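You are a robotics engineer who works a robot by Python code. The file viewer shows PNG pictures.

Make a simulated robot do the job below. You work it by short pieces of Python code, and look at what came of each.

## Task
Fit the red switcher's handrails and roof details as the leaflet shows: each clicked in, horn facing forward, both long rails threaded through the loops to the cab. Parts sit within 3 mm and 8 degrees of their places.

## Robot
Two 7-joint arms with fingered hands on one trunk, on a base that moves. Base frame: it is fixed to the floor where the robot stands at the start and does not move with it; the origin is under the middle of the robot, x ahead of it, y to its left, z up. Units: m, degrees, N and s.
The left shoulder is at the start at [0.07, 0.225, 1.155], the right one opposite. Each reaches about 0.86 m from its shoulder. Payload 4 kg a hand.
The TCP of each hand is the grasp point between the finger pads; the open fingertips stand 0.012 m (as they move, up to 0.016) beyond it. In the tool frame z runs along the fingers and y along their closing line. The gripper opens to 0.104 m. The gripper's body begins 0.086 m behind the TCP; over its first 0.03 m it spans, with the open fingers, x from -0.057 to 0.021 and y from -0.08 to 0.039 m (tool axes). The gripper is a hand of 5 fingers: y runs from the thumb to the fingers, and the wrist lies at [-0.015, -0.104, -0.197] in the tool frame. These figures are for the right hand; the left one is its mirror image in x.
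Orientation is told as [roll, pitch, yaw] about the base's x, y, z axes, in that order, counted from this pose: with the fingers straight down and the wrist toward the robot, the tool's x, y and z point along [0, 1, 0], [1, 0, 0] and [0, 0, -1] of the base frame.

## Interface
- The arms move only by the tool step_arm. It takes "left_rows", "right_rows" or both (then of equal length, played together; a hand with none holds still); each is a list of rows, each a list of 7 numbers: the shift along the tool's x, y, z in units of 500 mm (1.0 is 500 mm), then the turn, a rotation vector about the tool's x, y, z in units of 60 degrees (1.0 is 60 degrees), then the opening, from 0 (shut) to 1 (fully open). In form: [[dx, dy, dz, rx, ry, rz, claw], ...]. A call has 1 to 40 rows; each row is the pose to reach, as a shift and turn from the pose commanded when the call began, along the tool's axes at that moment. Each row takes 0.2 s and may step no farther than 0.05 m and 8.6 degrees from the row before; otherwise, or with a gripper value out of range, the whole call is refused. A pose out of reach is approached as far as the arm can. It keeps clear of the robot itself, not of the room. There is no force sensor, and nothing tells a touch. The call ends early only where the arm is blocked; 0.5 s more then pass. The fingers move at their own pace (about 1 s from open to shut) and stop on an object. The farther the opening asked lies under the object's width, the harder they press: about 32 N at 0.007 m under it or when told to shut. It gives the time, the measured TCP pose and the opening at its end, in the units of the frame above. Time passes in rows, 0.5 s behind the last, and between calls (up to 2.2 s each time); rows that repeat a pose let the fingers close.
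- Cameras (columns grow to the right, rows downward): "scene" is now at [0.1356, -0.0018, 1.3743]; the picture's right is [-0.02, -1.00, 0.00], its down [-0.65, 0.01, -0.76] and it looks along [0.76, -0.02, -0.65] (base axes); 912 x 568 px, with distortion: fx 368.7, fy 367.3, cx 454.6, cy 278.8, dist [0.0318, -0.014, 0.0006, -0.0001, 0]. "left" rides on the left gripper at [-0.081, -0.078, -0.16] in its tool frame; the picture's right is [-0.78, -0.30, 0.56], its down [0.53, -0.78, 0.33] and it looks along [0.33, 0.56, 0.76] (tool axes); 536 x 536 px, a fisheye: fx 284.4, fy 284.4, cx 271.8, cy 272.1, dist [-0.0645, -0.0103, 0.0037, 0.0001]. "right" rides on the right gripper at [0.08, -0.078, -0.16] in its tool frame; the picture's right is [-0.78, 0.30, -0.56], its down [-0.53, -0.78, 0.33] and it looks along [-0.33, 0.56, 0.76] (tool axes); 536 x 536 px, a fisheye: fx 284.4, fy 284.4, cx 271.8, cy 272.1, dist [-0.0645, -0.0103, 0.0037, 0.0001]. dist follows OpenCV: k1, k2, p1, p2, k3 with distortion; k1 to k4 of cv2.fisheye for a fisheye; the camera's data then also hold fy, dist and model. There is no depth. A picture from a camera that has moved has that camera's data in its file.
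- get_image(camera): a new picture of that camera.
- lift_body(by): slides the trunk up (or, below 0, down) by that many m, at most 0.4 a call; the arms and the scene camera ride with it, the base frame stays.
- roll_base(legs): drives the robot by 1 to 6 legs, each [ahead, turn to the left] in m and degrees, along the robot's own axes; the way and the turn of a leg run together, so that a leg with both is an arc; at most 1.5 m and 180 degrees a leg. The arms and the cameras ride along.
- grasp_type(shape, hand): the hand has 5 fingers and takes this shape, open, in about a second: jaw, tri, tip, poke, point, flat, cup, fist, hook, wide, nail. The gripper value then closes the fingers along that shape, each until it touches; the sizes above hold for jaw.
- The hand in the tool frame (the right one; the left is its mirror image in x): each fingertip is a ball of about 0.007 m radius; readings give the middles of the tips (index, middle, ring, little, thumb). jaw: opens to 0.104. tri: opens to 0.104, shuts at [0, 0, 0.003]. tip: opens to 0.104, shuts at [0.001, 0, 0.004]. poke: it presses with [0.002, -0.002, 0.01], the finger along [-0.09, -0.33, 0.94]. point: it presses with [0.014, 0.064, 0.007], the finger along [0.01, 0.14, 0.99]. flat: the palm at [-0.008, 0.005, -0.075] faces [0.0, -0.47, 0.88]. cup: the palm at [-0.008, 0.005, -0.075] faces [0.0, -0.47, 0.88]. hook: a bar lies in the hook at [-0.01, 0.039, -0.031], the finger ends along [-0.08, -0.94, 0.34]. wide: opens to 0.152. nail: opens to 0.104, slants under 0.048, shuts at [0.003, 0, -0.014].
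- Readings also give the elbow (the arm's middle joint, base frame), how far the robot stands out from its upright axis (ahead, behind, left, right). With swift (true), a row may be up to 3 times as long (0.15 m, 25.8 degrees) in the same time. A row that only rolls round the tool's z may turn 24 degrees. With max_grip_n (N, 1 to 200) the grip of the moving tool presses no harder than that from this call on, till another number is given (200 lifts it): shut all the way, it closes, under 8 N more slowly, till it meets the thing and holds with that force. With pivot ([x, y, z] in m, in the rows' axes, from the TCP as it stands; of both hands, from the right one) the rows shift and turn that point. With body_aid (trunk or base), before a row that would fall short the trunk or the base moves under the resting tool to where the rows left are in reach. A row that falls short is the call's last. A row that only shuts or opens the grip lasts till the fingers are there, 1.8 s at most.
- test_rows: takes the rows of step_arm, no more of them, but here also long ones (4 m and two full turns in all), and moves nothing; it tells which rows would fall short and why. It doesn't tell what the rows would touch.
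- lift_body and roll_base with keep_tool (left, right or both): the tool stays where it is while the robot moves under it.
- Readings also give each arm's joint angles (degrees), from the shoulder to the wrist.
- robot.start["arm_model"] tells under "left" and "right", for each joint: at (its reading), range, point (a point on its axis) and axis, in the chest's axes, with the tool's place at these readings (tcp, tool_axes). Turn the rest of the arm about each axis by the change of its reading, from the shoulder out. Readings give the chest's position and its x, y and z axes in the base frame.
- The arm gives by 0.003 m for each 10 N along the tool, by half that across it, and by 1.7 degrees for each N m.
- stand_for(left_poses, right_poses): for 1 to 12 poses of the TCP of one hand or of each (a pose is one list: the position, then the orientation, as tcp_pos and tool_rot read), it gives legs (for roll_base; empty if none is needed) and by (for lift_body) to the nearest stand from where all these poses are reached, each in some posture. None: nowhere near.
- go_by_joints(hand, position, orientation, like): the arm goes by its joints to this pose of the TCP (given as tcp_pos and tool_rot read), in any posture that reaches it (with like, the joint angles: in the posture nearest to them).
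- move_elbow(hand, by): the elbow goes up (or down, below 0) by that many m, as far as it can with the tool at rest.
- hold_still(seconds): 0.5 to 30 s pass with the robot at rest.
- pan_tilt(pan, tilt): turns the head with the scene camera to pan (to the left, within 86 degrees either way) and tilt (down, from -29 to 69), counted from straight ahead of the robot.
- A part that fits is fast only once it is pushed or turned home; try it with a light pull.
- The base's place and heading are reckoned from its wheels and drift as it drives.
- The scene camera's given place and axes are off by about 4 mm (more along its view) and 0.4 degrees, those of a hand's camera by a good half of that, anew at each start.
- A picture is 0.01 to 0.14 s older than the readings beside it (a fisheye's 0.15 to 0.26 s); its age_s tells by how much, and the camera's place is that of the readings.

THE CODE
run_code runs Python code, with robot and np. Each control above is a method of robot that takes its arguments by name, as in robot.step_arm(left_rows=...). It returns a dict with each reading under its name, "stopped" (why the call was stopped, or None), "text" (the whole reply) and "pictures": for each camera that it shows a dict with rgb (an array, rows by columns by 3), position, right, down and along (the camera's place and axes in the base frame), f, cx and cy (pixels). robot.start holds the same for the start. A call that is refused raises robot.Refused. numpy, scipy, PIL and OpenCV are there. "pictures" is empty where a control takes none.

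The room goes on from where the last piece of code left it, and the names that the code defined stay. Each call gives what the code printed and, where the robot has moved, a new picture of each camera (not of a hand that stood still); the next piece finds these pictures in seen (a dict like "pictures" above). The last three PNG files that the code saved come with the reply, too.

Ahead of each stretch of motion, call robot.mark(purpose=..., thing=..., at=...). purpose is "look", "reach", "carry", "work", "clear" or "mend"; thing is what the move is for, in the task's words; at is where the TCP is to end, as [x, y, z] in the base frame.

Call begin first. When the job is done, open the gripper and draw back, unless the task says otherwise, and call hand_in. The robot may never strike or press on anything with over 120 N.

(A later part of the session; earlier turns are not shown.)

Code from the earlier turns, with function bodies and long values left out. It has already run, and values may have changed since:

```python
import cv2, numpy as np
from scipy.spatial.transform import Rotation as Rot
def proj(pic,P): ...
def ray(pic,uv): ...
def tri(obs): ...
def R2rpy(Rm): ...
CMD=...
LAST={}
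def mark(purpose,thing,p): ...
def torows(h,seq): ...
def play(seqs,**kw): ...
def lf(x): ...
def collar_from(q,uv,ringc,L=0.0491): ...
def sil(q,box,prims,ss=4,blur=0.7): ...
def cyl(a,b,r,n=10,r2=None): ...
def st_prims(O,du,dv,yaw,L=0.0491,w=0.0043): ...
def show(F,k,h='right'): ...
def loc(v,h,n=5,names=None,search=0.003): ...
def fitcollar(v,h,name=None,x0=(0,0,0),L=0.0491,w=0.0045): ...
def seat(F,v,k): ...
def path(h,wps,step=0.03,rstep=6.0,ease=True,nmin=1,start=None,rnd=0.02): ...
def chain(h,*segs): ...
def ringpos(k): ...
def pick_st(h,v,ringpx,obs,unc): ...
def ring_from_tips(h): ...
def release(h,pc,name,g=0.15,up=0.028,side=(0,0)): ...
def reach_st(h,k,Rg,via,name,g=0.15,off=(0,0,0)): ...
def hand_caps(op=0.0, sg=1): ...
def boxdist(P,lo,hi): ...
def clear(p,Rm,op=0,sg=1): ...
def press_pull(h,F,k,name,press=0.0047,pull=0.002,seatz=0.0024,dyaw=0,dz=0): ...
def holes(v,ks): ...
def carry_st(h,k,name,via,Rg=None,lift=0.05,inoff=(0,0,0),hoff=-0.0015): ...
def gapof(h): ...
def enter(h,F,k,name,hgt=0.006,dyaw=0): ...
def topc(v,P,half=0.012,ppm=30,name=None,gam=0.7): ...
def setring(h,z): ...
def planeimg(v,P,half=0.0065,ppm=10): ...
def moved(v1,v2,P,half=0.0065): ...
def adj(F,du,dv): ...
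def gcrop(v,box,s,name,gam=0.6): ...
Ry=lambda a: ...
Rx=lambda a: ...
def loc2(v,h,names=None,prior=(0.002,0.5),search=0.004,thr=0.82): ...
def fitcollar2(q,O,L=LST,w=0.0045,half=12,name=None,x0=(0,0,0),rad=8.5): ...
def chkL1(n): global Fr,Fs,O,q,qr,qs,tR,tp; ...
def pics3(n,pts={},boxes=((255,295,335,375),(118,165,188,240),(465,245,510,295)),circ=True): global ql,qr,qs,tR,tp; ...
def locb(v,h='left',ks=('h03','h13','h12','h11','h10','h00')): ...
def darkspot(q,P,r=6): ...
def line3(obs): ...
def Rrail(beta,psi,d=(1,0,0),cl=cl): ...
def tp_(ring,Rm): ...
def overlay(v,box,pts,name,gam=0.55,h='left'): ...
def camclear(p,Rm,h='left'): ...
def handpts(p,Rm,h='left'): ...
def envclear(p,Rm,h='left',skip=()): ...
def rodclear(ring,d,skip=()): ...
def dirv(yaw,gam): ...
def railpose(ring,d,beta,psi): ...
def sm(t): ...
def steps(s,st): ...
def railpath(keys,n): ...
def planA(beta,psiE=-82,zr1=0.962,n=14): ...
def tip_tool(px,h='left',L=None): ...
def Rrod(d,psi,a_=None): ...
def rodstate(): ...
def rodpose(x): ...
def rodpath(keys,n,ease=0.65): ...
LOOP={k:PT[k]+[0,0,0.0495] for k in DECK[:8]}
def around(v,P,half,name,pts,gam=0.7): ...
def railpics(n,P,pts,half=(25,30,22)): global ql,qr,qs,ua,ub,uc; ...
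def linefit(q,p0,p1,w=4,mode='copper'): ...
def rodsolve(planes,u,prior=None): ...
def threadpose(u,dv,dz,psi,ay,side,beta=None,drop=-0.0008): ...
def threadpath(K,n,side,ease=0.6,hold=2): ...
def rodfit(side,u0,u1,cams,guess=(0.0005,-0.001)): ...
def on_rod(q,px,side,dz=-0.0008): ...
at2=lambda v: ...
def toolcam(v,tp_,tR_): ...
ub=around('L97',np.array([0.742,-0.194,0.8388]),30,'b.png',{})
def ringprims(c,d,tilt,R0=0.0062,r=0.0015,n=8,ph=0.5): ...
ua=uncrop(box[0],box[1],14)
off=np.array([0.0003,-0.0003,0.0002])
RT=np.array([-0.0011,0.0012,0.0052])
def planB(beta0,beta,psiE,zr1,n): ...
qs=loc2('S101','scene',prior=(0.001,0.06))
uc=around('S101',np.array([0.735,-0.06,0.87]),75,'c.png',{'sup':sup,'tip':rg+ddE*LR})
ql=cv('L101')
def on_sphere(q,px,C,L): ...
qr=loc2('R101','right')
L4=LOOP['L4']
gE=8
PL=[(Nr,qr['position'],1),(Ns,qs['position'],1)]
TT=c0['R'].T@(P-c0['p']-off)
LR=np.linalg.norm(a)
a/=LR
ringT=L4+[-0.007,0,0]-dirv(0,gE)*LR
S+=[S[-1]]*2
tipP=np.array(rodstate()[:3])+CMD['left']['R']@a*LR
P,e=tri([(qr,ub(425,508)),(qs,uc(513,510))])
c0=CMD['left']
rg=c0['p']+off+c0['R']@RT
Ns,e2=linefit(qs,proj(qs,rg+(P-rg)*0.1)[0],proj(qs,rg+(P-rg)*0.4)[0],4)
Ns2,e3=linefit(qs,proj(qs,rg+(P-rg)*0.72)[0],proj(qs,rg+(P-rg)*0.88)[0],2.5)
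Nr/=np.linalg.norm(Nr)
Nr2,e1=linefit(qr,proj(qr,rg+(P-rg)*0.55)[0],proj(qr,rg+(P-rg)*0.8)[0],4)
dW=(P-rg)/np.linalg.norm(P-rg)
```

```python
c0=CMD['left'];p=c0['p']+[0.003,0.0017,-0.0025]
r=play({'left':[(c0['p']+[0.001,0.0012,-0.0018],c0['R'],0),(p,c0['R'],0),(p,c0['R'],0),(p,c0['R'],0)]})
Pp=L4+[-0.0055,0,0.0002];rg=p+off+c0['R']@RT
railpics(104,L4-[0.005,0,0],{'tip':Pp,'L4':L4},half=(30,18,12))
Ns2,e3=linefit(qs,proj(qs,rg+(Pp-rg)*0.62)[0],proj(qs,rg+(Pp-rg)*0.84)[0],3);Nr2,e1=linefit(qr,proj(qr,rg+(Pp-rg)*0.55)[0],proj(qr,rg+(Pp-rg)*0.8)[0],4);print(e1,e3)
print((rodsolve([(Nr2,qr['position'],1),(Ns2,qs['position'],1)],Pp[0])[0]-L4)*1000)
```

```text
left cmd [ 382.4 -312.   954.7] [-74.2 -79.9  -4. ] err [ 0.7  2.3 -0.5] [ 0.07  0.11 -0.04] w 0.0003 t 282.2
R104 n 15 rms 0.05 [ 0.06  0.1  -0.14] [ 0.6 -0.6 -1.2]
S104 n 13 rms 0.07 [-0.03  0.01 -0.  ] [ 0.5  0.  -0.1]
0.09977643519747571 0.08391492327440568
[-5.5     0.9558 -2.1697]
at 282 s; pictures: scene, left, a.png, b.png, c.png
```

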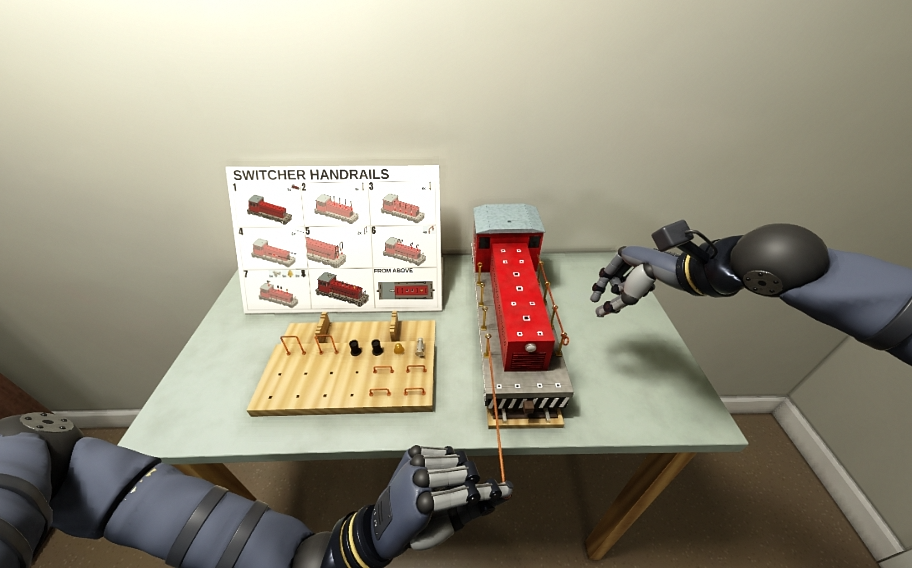

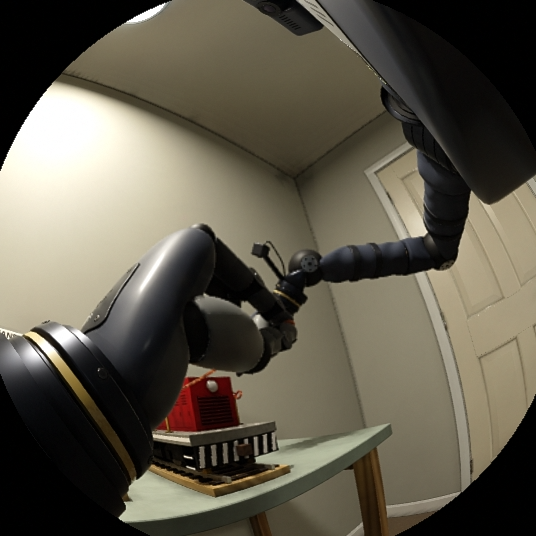

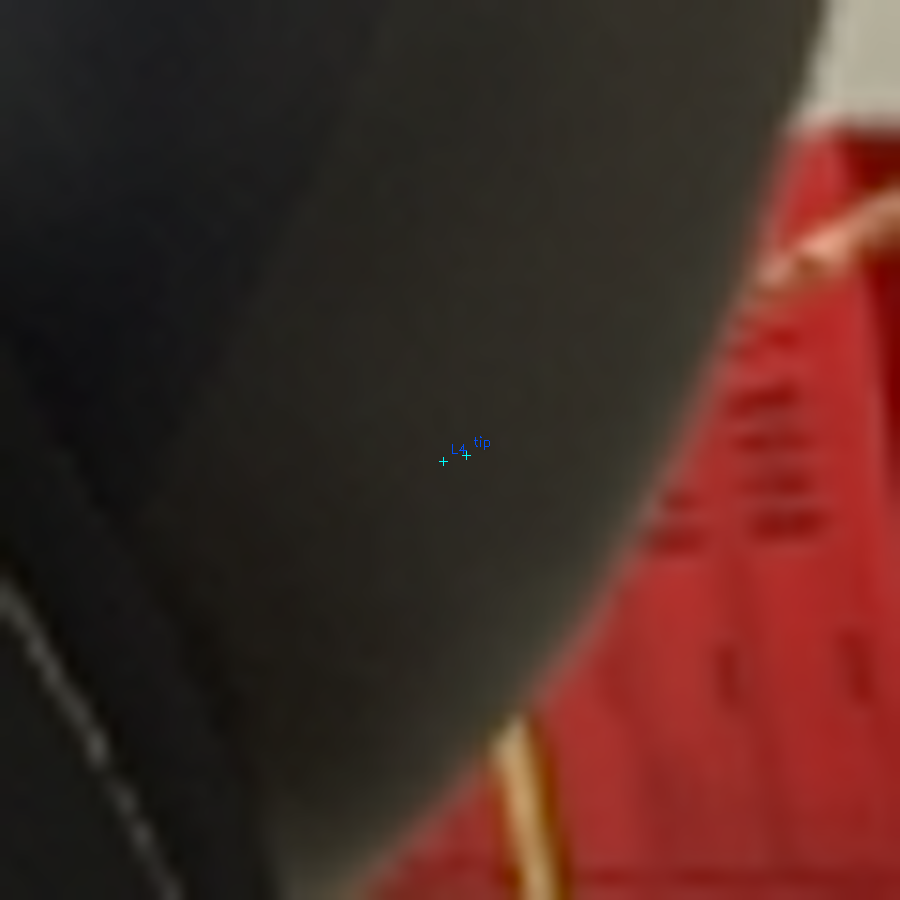

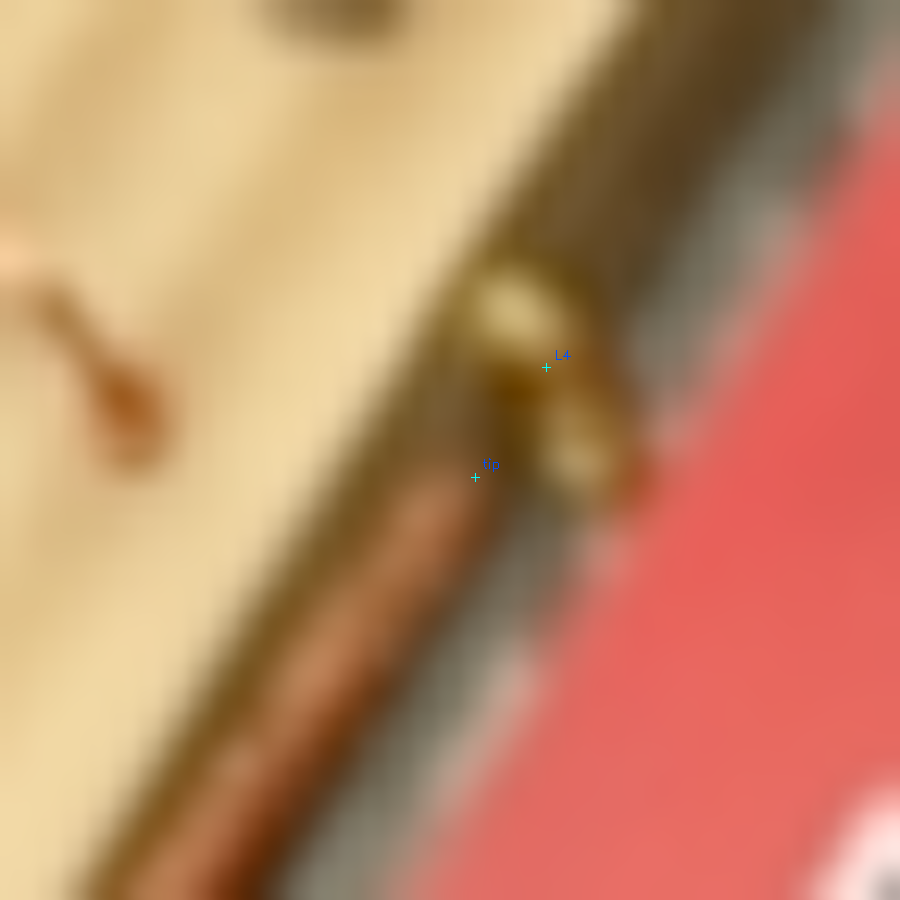

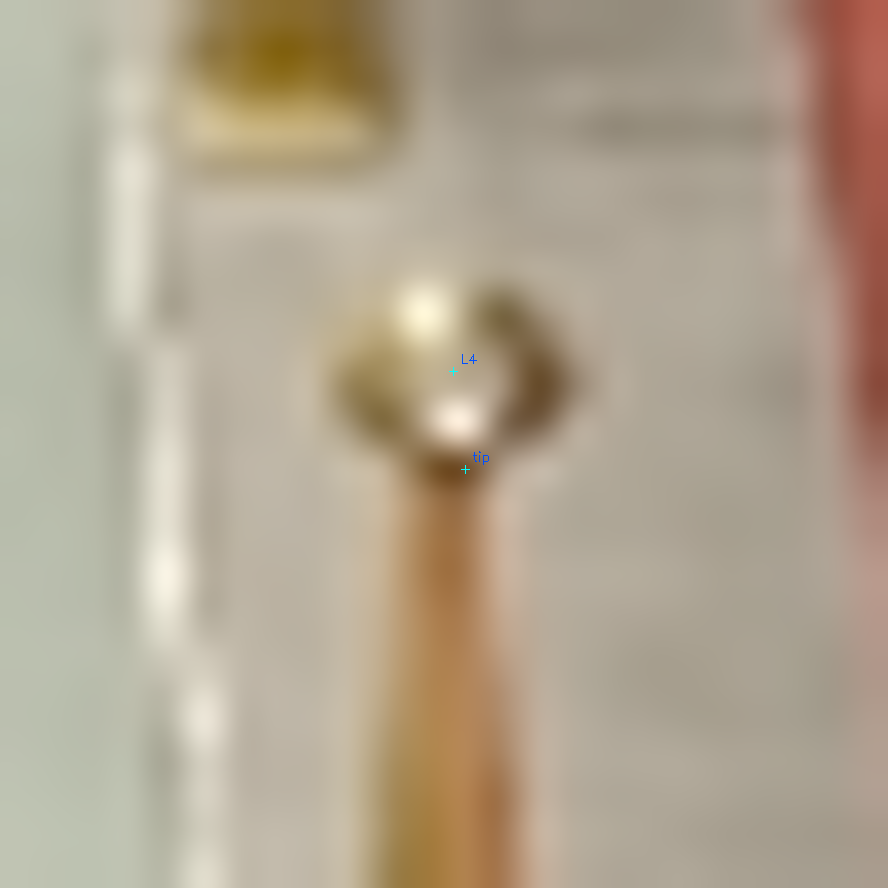

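```python
c0=CMD['left'];p=c0['p'];Rm=c0['R']
W_=[[0.0015,-0.0005,0.0007],[0.004,-0.0006,0.0008],[0.007,-0.0006,0.0007],[0.0105,-0.0006,0.0002],[0.014,-0.0006,-0.0003],[0.014,-0.0006,-0.0003]]
mark('work','second long rail',p+W_[-1])
r=play({'left':[(p+w,Rm,0) for w in W_]});print(gapof('left'))
Pp=L4+[0.008,0,-0.001];rg=CMD['left']['p']+off+Rm@RT
railpics(105,L4,{'tip':Pp,'L4':L4},half=(30,22,14))
Ns2,e3=linefit(qs,proj(qs,rg+(Pp-rg)*0.58)[0],proj(qs,rg+(Pp-rg)*0.78)[0],3);Nr2,e1=linefit(qr,proj(qr,rg+(Pp-rg)*0.5)[0],proj(qr,rg+(Pp-rg)*0.75)[0],4);print(e1,e3)
print((rodsolve([(Nr2,qr['position'],1),(Ns2,qs['position'],1)],L4[0])[0]-L4)*1000)
```

```text
left cmd [ 396.4 -312.6  954.4] [-74.2 -79.9  -4. ] err [ 0.5  0.8 -0.1] [ 0.06  0.01 -0.14] w 0.0003 t 283.7
0.00897552226892675
R105 n 15 rms 0.04 [ 0.05  0.12 -0.14] [ 0.5 -0.5 -1. ]
S105 n 13 rms 0.07 [-0.03  0.01 -0.01] [ 0.5  0.  -0.1]
0.13872981681825658 0.09364755258890106
[ 0.      0.1237 -0.907 ]
at 284 s; pictures: scene, left, a.png, b.png, c.png
```

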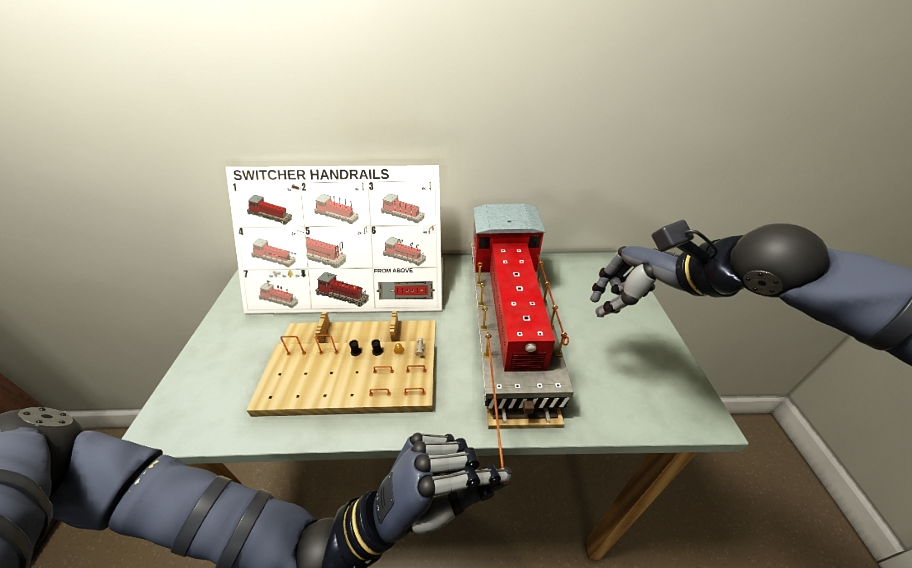

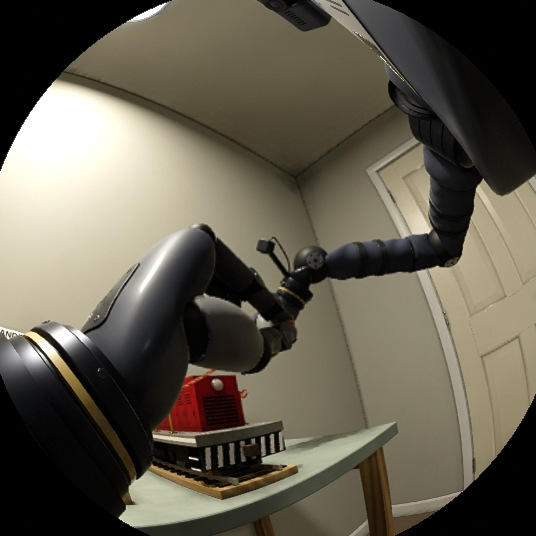

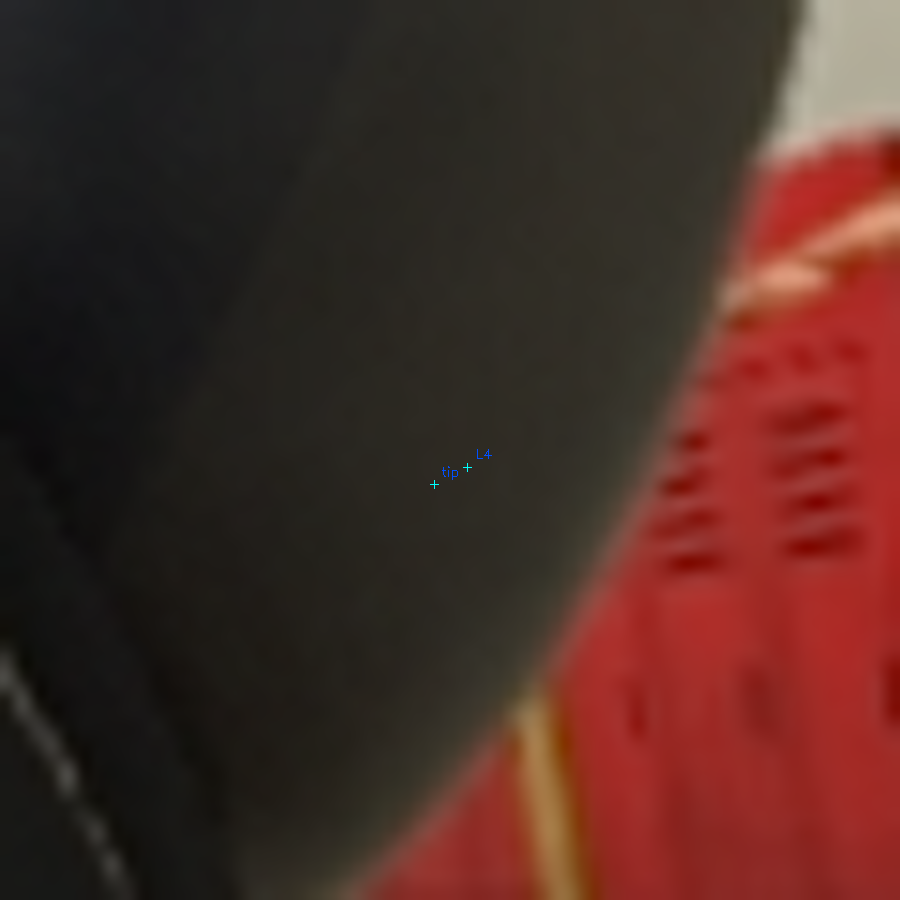

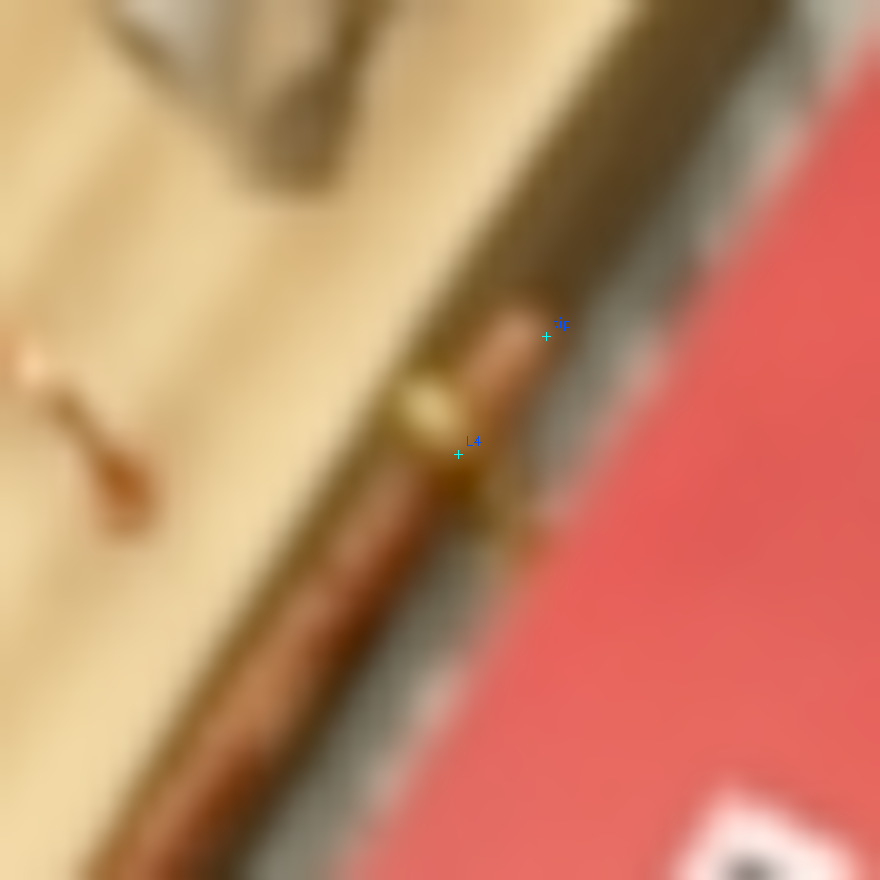

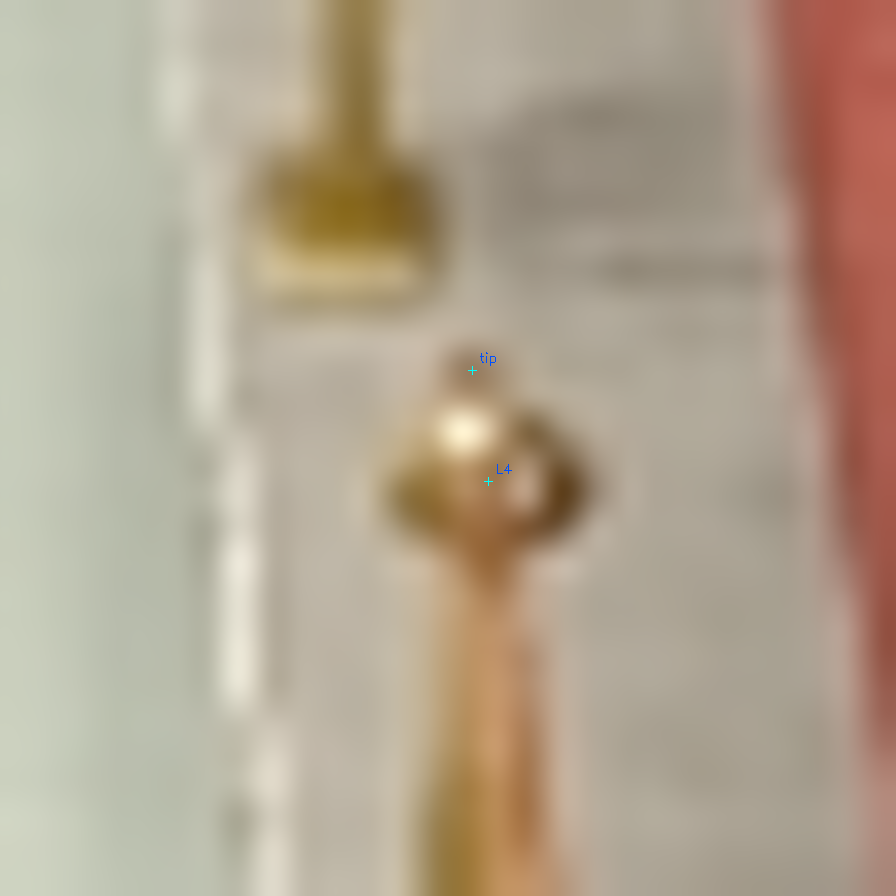

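```python
c0=CMD['left'];rg=c0['p']+off+c0['R']@RT;a=c0['R'].T@(L4+[0,0,-0.0008]-rg);a/=np.linalg.norm(a);st=rodstate();print(np.round(st,4),a)
sl=(LOOP['L1'][1]-L4[1])/0.18
k0=[rg[0],rg[1]-(L4[1]+sl*(rg[0]-L4[0])),rg[2]-L4[2],st[5],a[1]];x=threadpose(*k0,'L');print((x[0]-c0['p'])*1000,np.degrees(Rot.from_matrix(x[1].T@c0['R']).magnitude()))
for pe in(-25,-35):
    S=threadpath([k0,[0.415,0,0.016,(st[5]*2+pe)/3,0.05],[0.439,0,-0.004,pe,0.09]],14,'L');print(steps(S,(c0['p'],c0['R'])))
    S2=[threadpose(u,0,-0.002,pe,0.09,'L') for u in np.linspace(0.46,0.602,8)]
    print(min(envclear(*S2[-1][:2]).items(),key=lambda k:k[1]),envclear(*S2[-1][:2]),np.round(R2rpy(S2[-1][1]),1))
    print(robot.test_rows(left_rows=torows('left',S+S2))['text'][:300])
```

```text
[  0.3969  -0.3182   0.9558  -0.2906   7.8458 -87.    ] [0.9772 0.0388 0.2087]
[0.0003 0.0005 0.0022] 0.024267531252410626
[(3, np.float64(2.4)), (4, np.float64(3.3)), (4, np.float64(4.1)), (5, np.float64(4.8)), (5, np.float64(5.3)), (5, np.float64(5.6)), (5, np.float64(5.8)), (4, np.float64(5.8)), (4, np.float64(5.6)), (4, np.float64(5.3)), (3, np.float64(4.8)), (2, np.float64(4.1)), (2, np.float64(3.3)), (1, np.float64(2.3)), (0, np.float64(0.0)), (0, np.float64(0.0))]
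('stL', 2) {'cab': 199, 'roof': 193, 'roof2': 200, 'hood': 10, 'table': 116, 'deck': 37, 'stL': 2, 'stR': 99, 'board': 118, 'parts': 99, 'hoops': 185} [  9.4 -27.2 -84.3]
every row is in reach
left fingertips at the last pose, as now bent (base frame): [[0.652, -0.194, 0.927], [0.643, -0.161, 0.981], [0.655, -0.151, 0.988], [0.664, -0.144, 0.994], [0.651, -0.185, 0.925]]
[(3, np.float64(2.0)), (4, np.float64(2.8)), (4, np.float64(3.5)), (5, np.float64(4.0)), (5, np.float64(4.4)), (5, np.float64(4.7)), (5, np.float64(4.8)), (4, np.float64(4.8)), (4, np.float64(4.7)), (4, np.float64(4.4)), (3, np.float64(4.0)), (2, np.float64(3.5)), (2, np.float64(2.8)), (1, np.float64(2.0)), (0, np.float64(0.0)), (0, np.float64(0.0))]
('stL', 1) {'cab': 201, 'roof': 196, 'roof2': 205, 'hood': 14, 'table': 115, 'deck': 36, 'stL': 1, 'stR': 102, 'board': 111, 'parts': 89, 'hoops': 151} [  8.1 -37.1 -83.6]
every row is in reach
left fingertips at the last pose, as now bent (base frame): [[0.652, -0.194, 0.927], [0.641, -0.152, 0.974], [0.653, -0.141, 0.98], [0.662, -0.133, 0.985], [0.651, -0.185, 0.923]]
at 284 s; pictures: scene
```

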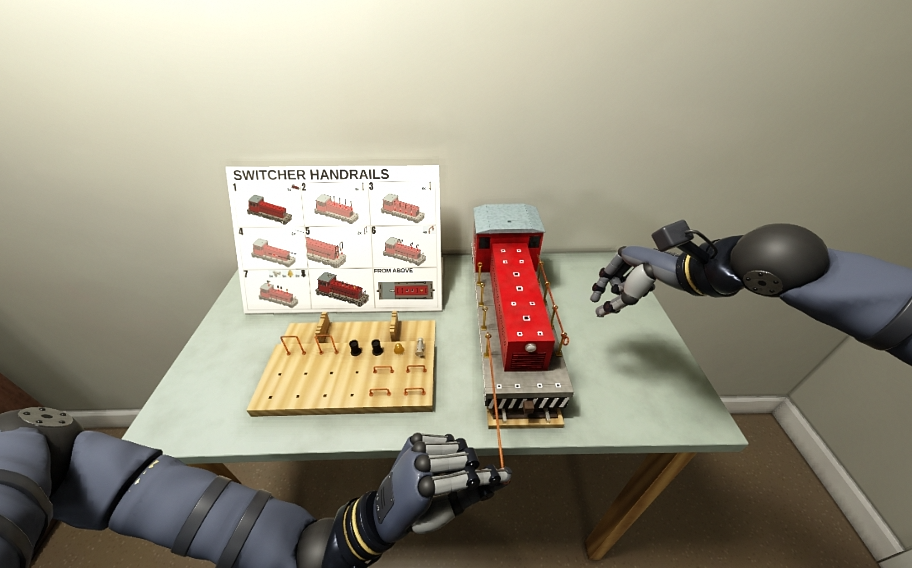

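```python
pe=-28
S=threadpath([k0,[0.415,0,0.016,(st[5]*2+pe)/3,0.05],[0.439,0,-0.004,pe,0.09]],14,'L')
mark('work','second long rail',S[-1][0])
r=play({'left':S});print(gapof('left'))
L3=LOOP['L3'];rg=CMD['left']['p']+off+CMD['left']['R']@RT;Pp=rg+(L4+[0,0,-0.0008]-rg)/np.linalg.norm(L4-rg)*LR
railpics(106,L3-[0.015,0,0],{'tip':Pp,'L4':L4,'L3':L3},half=(45,45,22))
Ns2,e3=linefit(qs,proj(qs,rg+(Pp-rg)*0.3)[0],proj(qs,rg+(Pp-rg)*0.62)[0],3);Nr2,e1=linefit(qr,proj(qr,rg+(Pp-rg)*0.25)[0],proj(qr,rg+(Pp-rg)*0.58)[0],4);print(e1,e3)
for u in(rg[0],L4[0],L3[0]): print((rodsolve([(Nr2,qr['position'],1),(Ns2,qs['position'],1)],u)[0]-L4)*1000)
```

```text
left cmd [ 438.5 -314.9  926.4] [ 10.3 -30.3 -84.8] err [-0.4  0.1 -0.3] [-0.2  -0.15  0.23] w 0.0003 t 287.2
0.008130190649671137
R106 n 15 rms 0.05 [ 0.03  0.12 -0.16] [ 0.6 -0.2 -1. ]
S106 n 14 rms 0.07 [ 0.02 -0.   -0.01] [-0.1  0.2  0.1]
0.4448206820198813 0.1063033377372079
[-174.8116    4.0092   -1.9428]
[ 0.     -1.1938 -3.796 ]
[59.9999 -2.9796 -4.4321]
at 287 s; pictures: scene, left, a.png, b.png, c.png
```

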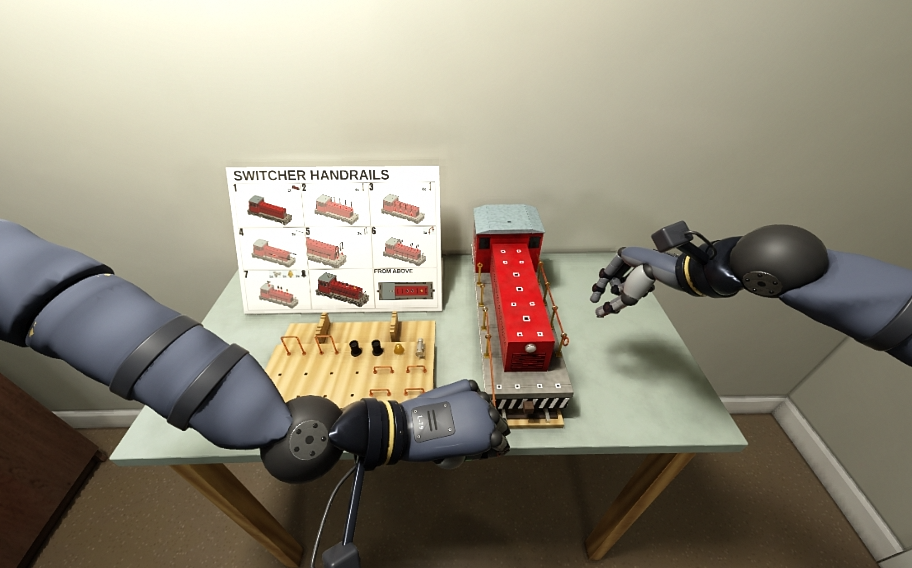

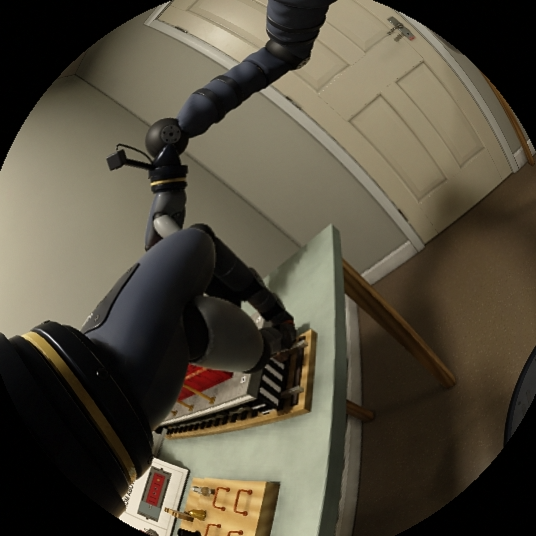

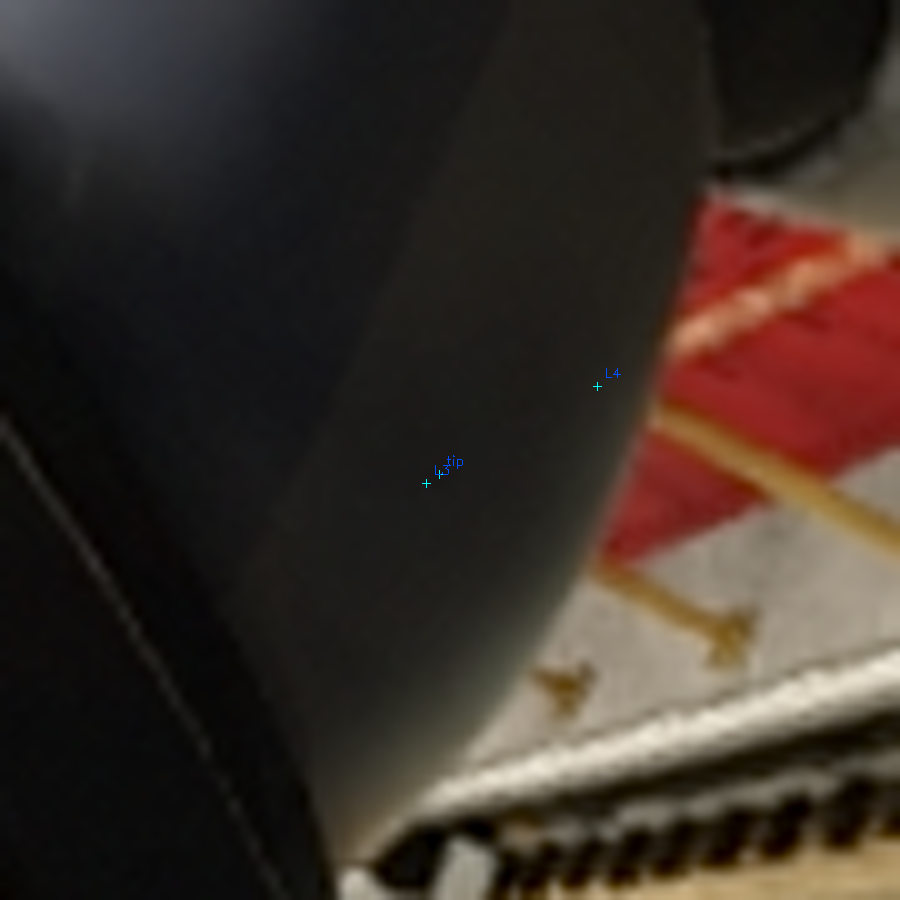

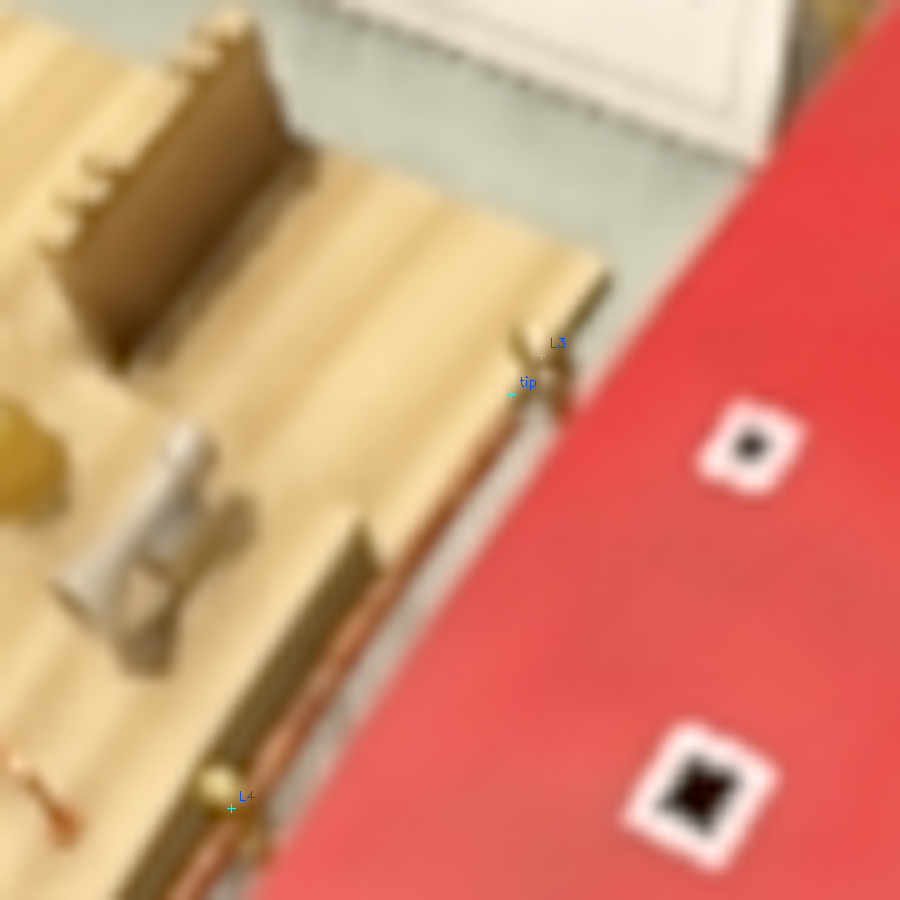

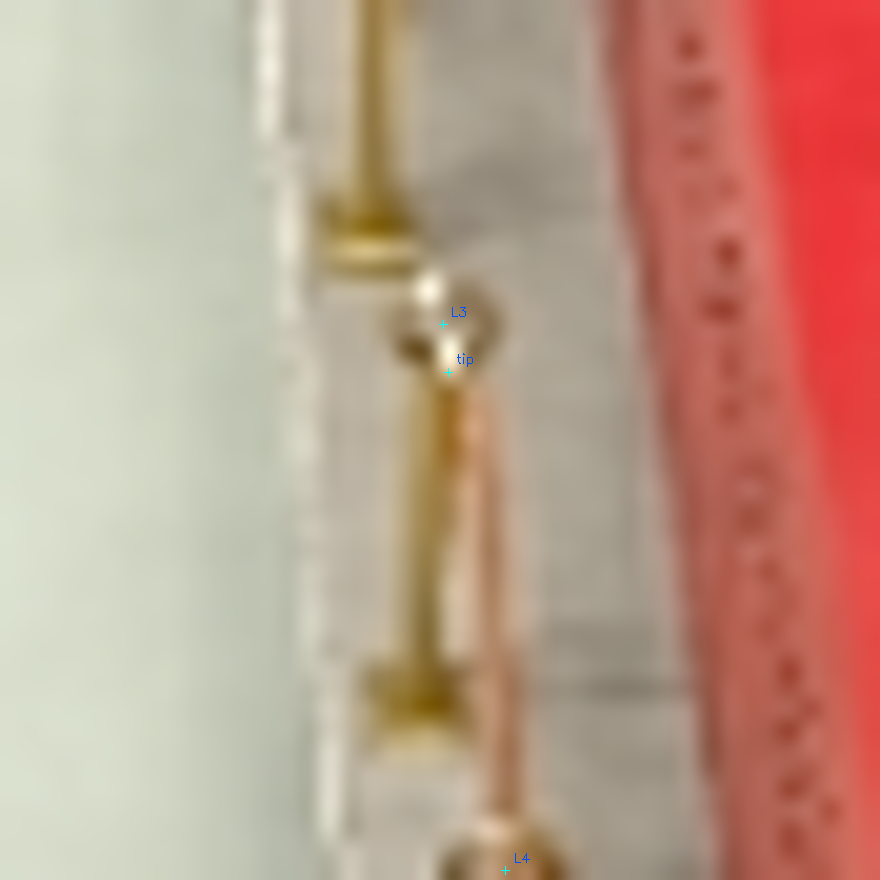

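```python
Ns3,e3=linefit(qs,uc(505,790),uc(485,520),2.5);print(e3)
Nr3=np.cross(ray(qr,ub(498,442))[0],ray(qr,ub(268,770))[0]);Nr3/=np.linalg.norm(Nr3)
Nl3,e=linefit(ql,ua(700,335),ua(830,262),3);print(e)
for u in(rg[0],L4[0],L3[0]-0.007):
    print(u,(rodsolve([(Nr3,qr['position'],1),(Ns3,qs['position'],1)],u)[0]-L4)*1000,(rodsolve([(Nl3,ql['position'],1),(Ns2,qs['position'],1)],u)[0]-L4)*1000)
print(np.round(np.array(LAST['left_fingertips'])[[0,4]]*1000,1))
gcrop('L106',(255,300,320,365),14,'a.png',0.45)
ub=around('R106',L3-[0.012,0,0],16,'b.png',{'L3':L3,'_1':L3-[0.007,0,0],'_2':L3-[0.014,0,0],'_3':L3-[0.021,0,0],'_4':L3-[0.028,0,0]})
```

```text
0.49697924686905726
0.09888299790921781
0.439 [-174.8116   -6.6135   12.1352] [-174.8116    3.5015   -6.7977]
0.613811622440962 [ 0.     -1.0589 -0.3926] [ 0.     -0.7061  0.8686]
0.6668114863296347 [52.9999  0.6252 -4.1908] [52.9999 -1.9817  3.1929]
[[-1.7  3.4  3.9]
 [-0.5 -4.5  2.4]]
at 287 s; pictures: a.png, b.png
```

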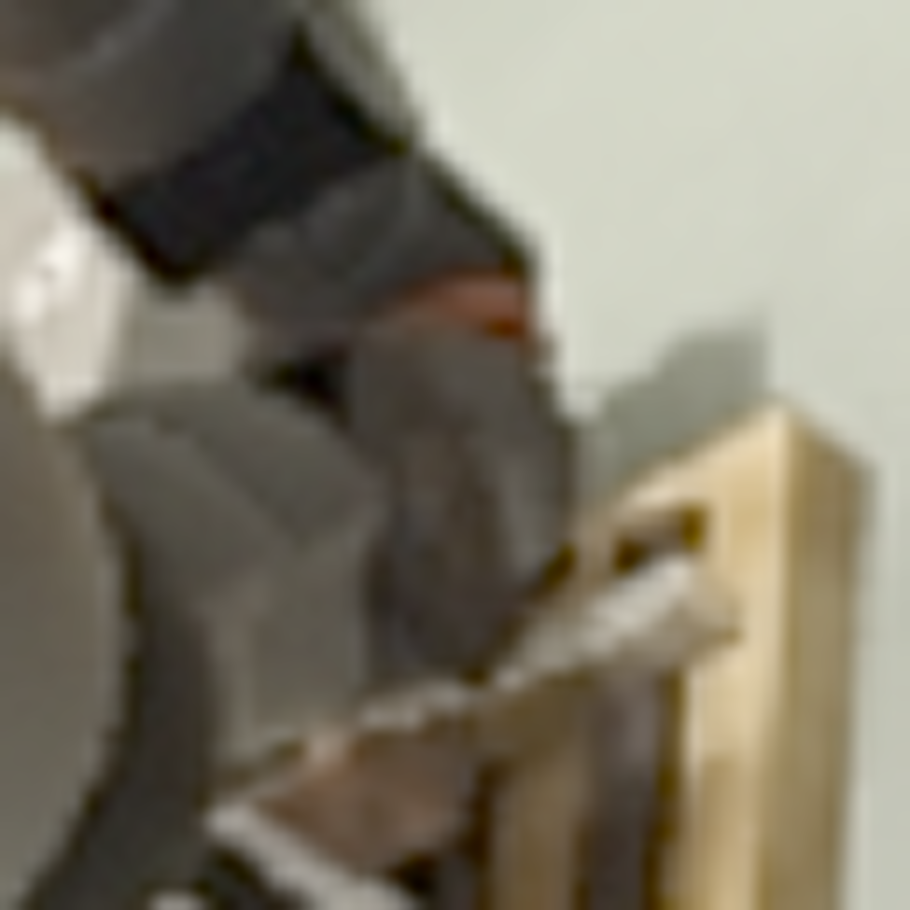

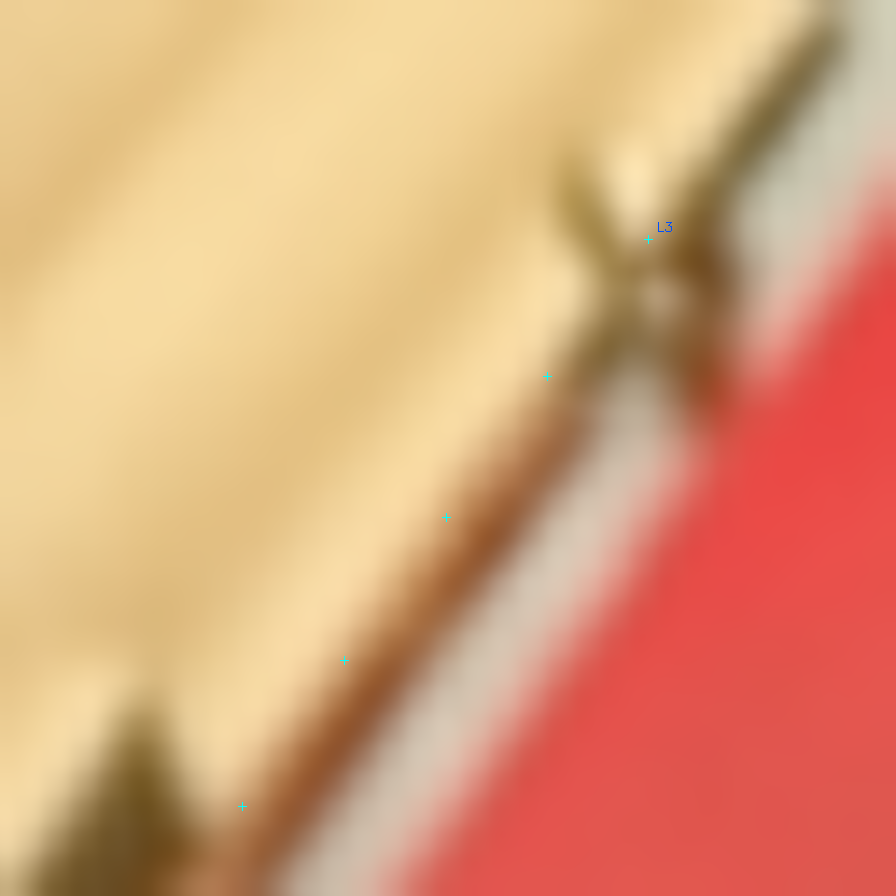

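```python
off=off+[0,0.0037,-0.0012]
c0=CMD['left'];x=threadpose(0.4405,-0.0013,-0.004,pe,0.09,'L');print((x[0]-c0['p'])*1000)
S=path('left',[x],nmin=3)+[x]*2
r=play({'left':S});print(gapof('left'))
rg=CMD['left']['p']+off+CMD['left']['R']@RT
railpics(107,L3-[0.012,0,0],{'L3':L3,'_1':L3-[0.007,0,0],'_2':L3-[0.014,0,0],'_3':L3-[0.021,0,0],'_4':L3-[0.028,0,0]},half=(45,16,14))
Ns2,e3=linefit(qs,proj(qs,rg+(L4-rg)*0.4)[0],proj(qs,rg+(L4-rg)*0.8)[0],3);print(e3)
for u in(rg[0],L4[0],L3[0]): print((rodsolve([(np.array([0,0,1.]),L4+[0,0,-0.001],1),(Ns2,qs['position'],1)],u)[0]-L4)*1000)
```

```text
[ 1.4715 -5.0047  1.2   ]
left cmd [ 440.  -319.9  927.6] [ 10.3 -30.3 -84.3] err [0.  1.9 0.1] [-0.2  -0.14 -0.2 ] w 0.0003 t 288.2
0.008130190649671137
R107 n 15 rms 0.04 [ 0.07  0.12 -0.15] [ 0.5 -0.6 -1. ]
S107 n 15 rms 0.05 [-0.02 -0.   -0.  ] [ 0.3  0.  -0.1]
0.10938583614348152
[-173.3116   -0.4924   -1.    ]
[ 0.     -0.8907 -1.    ]
[59.9999 -1.0286 -1.    ]
at 288 s; pictures: scene, left, a.png, b.png, c.png
```

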